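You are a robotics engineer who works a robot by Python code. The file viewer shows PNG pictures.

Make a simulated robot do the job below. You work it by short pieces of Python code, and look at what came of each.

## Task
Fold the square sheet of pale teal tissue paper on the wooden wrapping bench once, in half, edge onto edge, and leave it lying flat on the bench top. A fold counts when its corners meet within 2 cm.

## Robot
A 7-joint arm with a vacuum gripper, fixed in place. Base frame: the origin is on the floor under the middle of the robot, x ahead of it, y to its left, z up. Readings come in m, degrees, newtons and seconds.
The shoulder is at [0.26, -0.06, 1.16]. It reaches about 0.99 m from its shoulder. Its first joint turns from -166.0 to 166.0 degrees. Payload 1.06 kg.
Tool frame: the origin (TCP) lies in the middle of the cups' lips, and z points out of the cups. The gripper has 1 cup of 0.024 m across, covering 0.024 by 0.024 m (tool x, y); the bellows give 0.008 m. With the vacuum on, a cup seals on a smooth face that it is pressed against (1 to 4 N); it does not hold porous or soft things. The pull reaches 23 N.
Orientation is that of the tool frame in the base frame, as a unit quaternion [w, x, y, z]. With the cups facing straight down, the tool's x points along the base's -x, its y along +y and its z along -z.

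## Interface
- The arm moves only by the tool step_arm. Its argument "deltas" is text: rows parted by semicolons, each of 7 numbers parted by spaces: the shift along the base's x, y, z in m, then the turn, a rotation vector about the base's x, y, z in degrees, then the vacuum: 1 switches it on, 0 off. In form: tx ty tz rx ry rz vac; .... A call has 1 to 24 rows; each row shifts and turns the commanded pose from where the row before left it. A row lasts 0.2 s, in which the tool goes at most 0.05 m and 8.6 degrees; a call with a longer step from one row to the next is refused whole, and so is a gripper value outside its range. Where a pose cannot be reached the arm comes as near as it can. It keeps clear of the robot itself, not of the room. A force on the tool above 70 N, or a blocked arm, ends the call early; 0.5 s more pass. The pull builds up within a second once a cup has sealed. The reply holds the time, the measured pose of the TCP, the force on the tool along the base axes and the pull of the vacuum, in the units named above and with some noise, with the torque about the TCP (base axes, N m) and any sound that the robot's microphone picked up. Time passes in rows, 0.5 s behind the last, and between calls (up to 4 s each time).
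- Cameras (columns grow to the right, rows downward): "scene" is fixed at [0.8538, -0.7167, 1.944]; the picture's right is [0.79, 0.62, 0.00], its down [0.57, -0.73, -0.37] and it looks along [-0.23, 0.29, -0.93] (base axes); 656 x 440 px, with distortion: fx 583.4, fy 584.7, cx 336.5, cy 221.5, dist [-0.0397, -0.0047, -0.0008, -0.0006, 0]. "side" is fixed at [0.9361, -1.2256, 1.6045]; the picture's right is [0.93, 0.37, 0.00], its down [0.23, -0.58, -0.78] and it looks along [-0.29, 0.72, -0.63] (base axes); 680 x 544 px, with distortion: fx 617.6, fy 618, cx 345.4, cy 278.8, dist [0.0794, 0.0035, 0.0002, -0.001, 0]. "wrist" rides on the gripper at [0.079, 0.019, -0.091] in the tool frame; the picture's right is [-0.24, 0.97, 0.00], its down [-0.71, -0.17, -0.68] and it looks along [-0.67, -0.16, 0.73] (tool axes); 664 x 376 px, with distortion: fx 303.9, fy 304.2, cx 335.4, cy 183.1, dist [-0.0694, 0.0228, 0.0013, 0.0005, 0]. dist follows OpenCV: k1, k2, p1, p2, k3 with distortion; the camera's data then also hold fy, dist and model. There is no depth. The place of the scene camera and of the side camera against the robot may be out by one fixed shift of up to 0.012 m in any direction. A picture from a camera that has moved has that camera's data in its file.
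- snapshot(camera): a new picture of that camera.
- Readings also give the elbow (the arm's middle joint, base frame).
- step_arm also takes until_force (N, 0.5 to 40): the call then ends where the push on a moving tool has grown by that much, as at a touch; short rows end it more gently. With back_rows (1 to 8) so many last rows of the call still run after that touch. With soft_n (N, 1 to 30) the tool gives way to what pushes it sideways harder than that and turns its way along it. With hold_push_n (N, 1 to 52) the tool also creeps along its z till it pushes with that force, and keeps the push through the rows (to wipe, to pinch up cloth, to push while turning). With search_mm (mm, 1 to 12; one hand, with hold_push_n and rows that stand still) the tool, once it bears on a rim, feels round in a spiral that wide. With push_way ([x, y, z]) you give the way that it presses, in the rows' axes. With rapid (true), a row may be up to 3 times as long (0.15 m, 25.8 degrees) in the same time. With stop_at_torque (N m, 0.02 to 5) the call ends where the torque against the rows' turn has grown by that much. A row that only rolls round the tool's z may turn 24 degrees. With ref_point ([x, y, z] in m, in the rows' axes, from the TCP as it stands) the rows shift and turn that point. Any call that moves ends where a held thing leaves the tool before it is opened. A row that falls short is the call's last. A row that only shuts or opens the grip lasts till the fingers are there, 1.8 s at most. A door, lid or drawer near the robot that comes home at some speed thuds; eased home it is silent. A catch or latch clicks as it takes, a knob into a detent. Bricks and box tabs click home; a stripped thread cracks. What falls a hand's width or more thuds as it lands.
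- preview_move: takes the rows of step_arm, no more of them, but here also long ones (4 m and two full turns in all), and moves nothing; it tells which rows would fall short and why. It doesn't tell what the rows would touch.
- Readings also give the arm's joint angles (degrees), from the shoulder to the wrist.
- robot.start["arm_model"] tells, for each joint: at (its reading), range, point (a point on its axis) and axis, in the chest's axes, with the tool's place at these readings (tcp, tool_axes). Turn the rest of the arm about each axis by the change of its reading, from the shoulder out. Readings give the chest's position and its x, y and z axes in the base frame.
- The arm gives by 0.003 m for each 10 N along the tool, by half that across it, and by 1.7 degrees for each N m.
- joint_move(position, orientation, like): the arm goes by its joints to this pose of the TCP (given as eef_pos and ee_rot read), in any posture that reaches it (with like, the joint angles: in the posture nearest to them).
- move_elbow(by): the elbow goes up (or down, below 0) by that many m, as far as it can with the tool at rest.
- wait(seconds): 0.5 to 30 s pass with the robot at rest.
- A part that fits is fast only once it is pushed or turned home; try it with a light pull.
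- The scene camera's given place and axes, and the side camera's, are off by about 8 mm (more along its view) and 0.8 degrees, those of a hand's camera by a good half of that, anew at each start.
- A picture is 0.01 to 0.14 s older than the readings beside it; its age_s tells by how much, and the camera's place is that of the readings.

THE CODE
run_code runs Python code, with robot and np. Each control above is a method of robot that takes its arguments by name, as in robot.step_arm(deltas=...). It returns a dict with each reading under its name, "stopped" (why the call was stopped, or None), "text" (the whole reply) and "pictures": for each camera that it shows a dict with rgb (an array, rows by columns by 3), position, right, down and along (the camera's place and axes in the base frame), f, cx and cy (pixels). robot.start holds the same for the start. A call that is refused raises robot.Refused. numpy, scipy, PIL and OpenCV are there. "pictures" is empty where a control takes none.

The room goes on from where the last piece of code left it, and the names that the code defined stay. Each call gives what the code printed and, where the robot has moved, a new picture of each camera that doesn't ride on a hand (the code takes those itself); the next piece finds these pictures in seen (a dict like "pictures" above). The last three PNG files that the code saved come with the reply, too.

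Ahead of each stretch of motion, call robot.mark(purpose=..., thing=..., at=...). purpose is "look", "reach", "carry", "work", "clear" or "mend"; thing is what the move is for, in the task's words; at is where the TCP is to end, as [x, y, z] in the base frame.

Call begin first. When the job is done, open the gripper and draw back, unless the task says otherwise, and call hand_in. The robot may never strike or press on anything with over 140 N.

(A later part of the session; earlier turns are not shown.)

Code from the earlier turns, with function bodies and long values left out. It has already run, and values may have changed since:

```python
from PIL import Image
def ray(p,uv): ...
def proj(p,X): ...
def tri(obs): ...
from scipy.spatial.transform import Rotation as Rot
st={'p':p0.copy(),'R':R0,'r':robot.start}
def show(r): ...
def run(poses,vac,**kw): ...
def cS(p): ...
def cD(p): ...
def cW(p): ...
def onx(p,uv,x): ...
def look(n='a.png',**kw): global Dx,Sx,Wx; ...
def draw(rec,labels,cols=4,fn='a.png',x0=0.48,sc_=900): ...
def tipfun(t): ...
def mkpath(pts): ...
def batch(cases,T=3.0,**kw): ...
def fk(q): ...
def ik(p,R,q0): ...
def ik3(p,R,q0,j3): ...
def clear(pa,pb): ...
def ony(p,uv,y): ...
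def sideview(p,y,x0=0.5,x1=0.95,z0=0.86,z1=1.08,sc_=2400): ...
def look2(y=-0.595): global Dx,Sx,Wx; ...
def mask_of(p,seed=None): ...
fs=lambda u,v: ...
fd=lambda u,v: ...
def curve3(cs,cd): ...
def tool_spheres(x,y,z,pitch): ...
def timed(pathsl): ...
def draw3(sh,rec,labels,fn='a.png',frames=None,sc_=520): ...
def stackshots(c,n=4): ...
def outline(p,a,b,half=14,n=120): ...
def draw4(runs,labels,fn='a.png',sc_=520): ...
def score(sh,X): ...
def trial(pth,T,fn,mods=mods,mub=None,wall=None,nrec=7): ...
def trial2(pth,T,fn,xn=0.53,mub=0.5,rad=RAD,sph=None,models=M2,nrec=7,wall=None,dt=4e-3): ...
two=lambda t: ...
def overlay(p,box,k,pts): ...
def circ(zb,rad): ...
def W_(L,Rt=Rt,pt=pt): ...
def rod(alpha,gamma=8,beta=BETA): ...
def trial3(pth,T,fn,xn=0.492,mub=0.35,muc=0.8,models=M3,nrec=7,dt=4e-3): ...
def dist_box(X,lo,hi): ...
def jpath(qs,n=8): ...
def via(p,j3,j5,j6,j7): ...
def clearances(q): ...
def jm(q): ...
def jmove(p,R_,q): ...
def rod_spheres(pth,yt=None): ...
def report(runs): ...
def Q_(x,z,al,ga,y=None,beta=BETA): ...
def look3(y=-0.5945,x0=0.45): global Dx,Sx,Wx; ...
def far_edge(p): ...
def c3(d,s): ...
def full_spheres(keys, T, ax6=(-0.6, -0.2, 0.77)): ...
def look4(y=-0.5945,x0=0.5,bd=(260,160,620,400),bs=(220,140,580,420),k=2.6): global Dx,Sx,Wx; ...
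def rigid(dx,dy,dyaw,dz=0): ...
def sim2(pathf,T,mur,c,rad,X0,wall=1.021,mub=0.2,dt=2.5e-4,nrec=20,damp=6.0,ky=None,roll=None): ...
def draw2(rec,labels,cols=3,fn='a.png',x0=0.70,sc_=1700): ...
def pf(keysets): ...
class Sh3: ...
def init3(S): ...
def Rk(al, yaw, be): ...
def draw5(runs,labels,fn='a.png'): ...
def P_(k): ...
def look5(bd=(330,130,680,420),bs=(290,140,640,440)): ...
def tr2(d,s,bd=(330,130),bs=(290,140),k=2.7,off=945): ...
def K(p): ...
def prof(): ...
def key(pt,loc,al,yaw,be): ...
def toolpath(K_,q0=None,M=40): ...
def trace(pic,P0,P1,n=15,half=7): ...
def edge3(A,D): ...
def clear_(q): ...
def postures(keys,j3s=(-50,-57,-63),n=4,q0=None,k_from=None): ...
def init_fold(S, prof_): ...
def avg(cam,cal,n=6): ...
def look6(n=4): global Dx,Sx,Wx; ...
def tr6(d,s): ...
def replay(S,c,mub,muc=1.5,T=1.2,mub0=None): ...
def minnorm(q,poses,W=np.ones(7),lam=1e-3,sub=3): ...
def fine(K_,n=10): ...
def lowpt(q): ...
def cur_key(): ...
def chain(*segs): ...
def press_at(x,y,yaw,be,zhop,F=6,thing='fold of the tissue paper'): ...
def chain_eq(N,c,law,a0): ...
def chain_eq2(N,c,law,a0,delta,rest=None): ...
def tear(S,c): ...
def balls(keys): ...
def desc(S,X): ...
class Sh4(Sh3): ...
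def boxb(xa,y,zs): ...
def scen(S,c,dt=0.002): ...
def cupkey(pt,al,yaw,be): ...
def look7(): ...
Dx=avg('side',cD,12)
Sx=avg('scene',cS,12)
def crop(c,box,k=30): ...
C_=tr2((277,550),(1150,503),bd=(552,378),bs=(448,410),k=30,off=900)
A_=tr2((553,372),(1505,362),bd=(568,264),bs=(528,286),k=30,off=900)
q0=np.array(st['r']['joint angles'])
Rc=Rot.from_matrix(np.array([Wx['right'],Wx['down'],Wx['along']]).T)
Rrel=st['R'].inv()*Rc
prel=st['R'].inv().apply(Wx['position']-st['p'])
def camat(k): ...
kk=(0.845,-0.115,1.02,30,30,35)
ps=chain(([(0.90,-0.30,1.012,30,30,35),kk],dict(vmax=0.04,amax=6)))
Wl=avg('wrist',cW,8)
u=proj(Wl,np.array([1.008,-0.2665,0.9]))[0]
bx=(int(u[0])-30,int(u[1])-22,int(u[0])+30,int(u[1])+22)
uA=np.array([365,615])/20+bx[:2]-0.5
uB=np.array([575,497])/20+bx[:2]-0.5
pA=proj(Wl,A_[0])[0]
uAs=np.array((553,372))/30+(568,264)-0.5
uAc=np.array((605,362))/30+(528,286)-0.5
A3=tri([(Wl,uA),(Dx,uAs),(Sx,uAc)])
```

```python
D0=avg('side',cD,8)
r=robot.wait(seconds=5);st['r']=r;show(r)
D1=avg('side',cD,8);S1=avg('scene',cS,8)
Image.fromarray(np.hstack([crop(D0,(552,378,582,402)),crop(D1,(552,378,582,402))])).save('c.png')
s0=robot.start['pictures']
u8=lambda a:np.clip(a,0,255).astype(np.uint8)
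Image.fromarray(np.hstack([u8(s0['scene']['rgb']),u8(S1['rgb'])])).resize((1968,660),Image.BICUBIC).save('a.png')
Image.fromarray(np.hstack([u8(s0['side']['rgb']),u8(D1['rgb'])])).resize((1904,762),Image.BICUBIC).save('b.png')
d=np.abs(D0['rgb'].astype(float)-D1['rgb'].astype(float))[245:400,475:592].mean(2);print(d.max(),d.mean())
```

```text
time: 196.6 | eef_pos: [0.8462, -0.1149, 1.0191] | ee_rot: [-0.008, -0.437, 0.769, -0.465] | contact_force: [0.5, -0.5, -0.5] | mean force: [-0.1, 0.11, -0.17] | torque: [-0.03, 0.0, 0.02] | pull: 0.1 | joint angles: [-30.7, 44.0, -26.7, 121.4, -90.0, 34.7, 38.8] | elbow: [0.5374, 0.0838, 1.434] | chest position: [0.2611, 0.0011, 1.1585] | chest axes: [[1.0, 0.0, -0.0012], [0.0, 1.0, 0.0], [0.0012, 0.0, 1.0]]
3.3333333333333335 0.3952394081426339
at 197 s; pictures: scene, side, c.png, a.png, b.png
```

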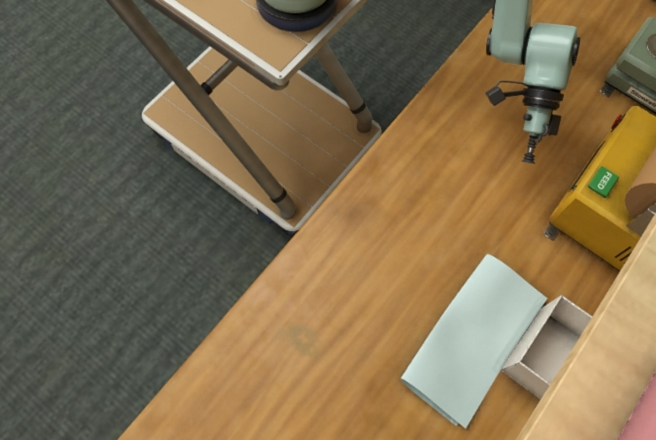

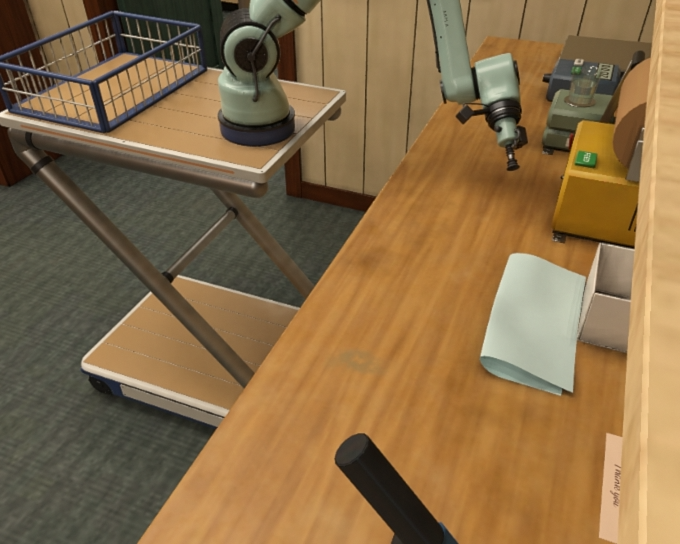

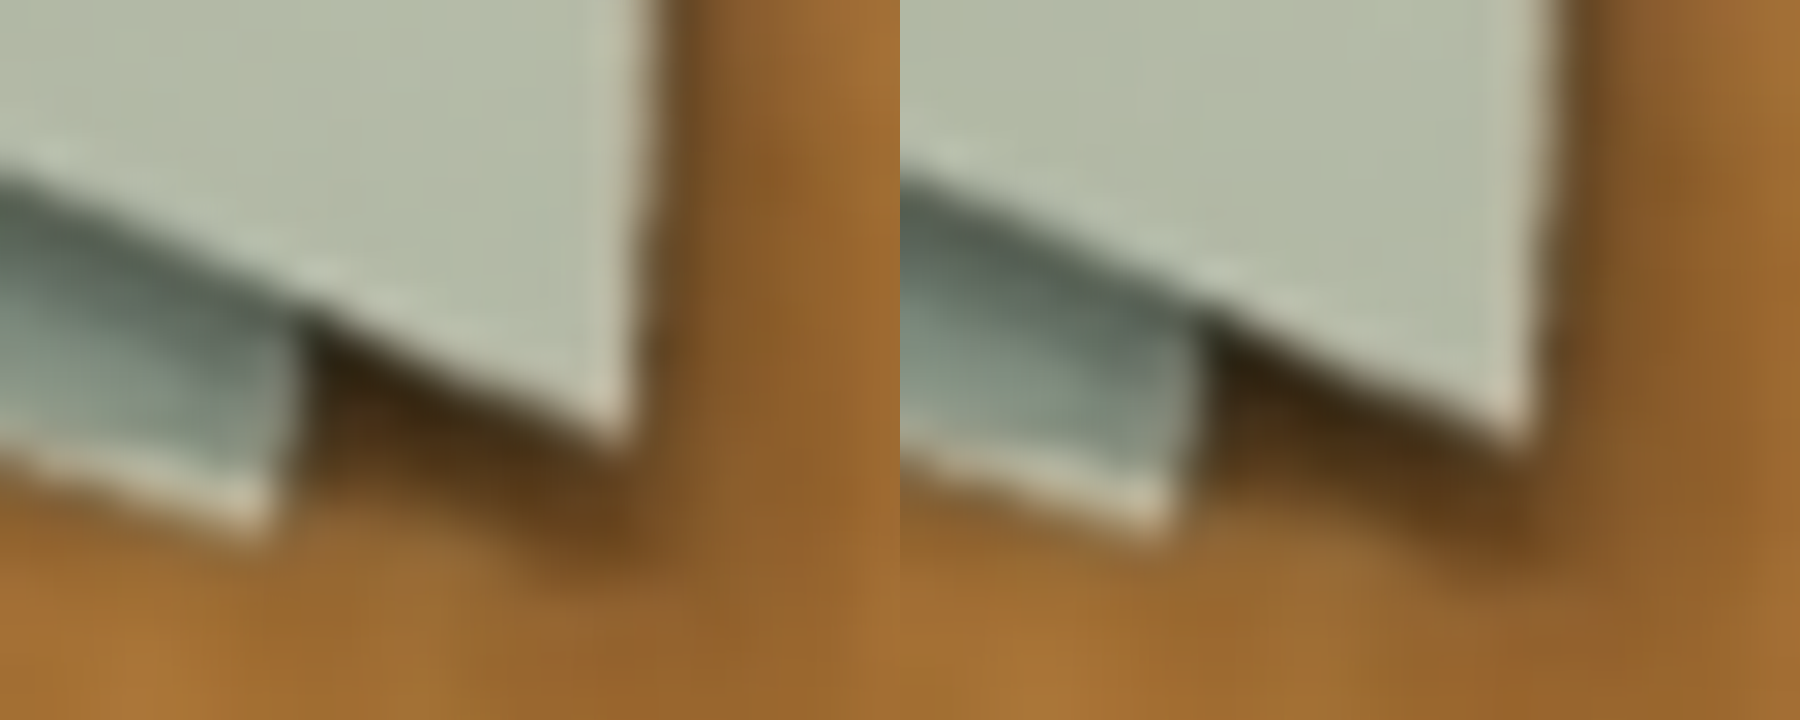

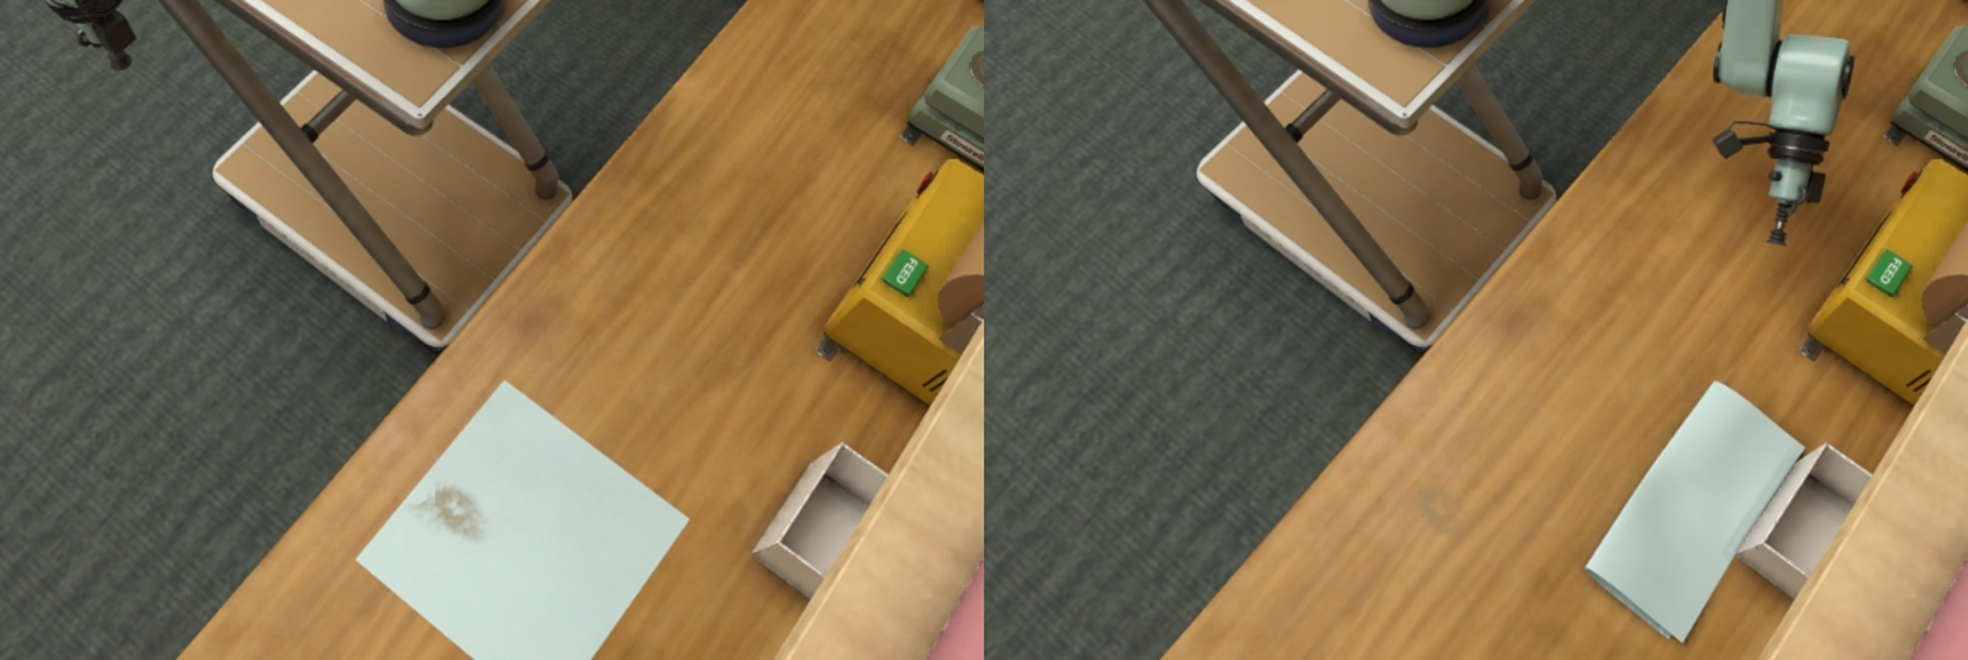

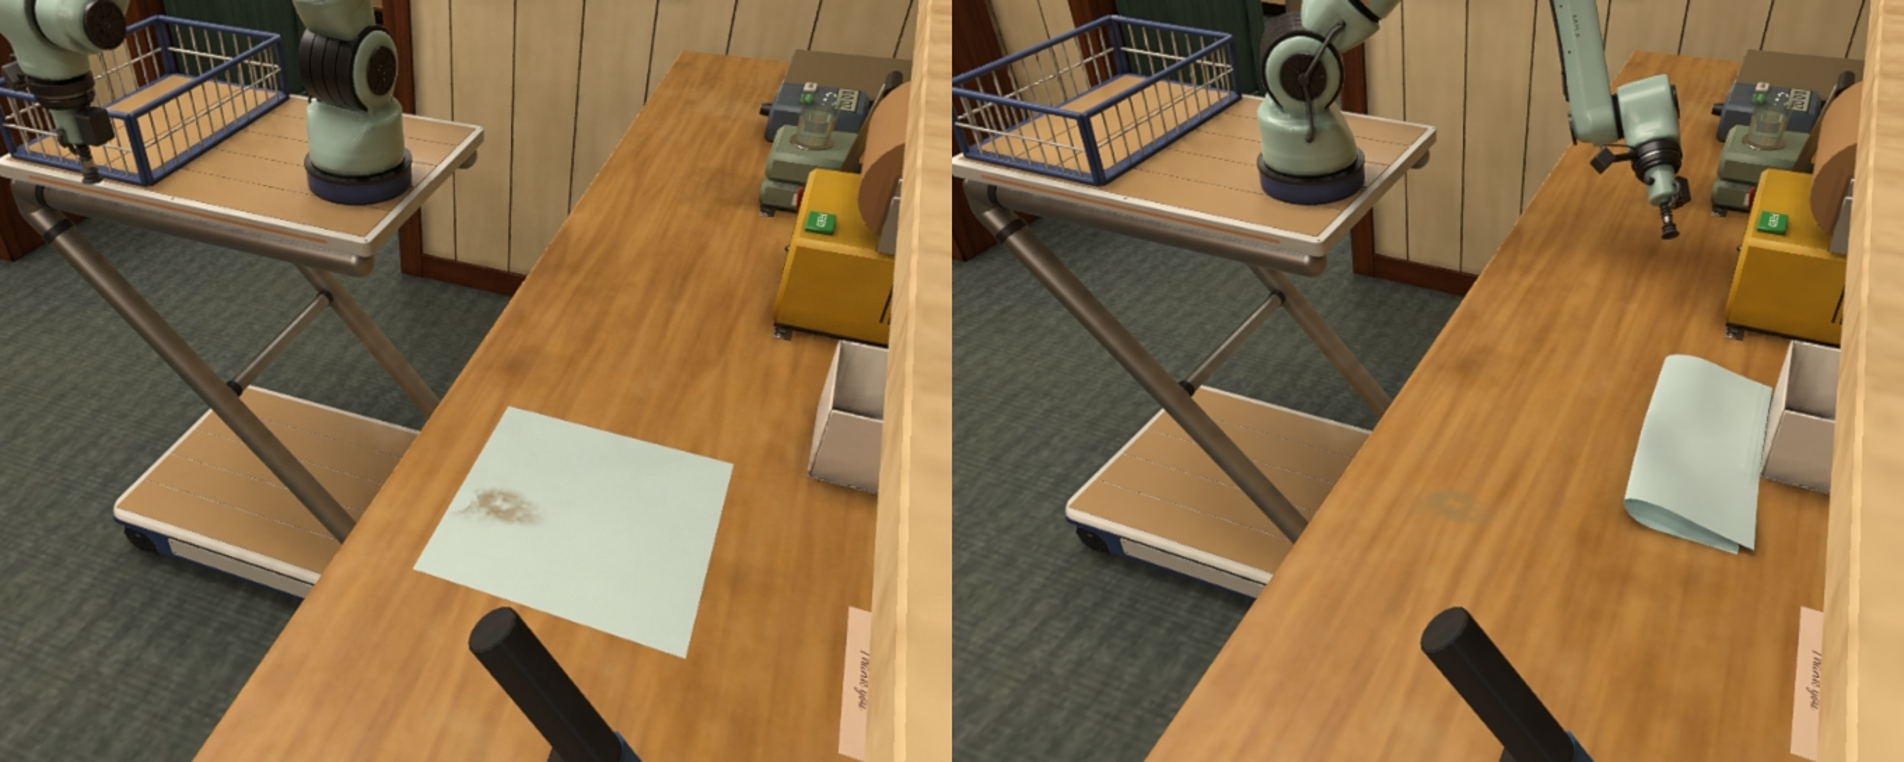

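Request:
hand_in()

```text
Handed in.
```

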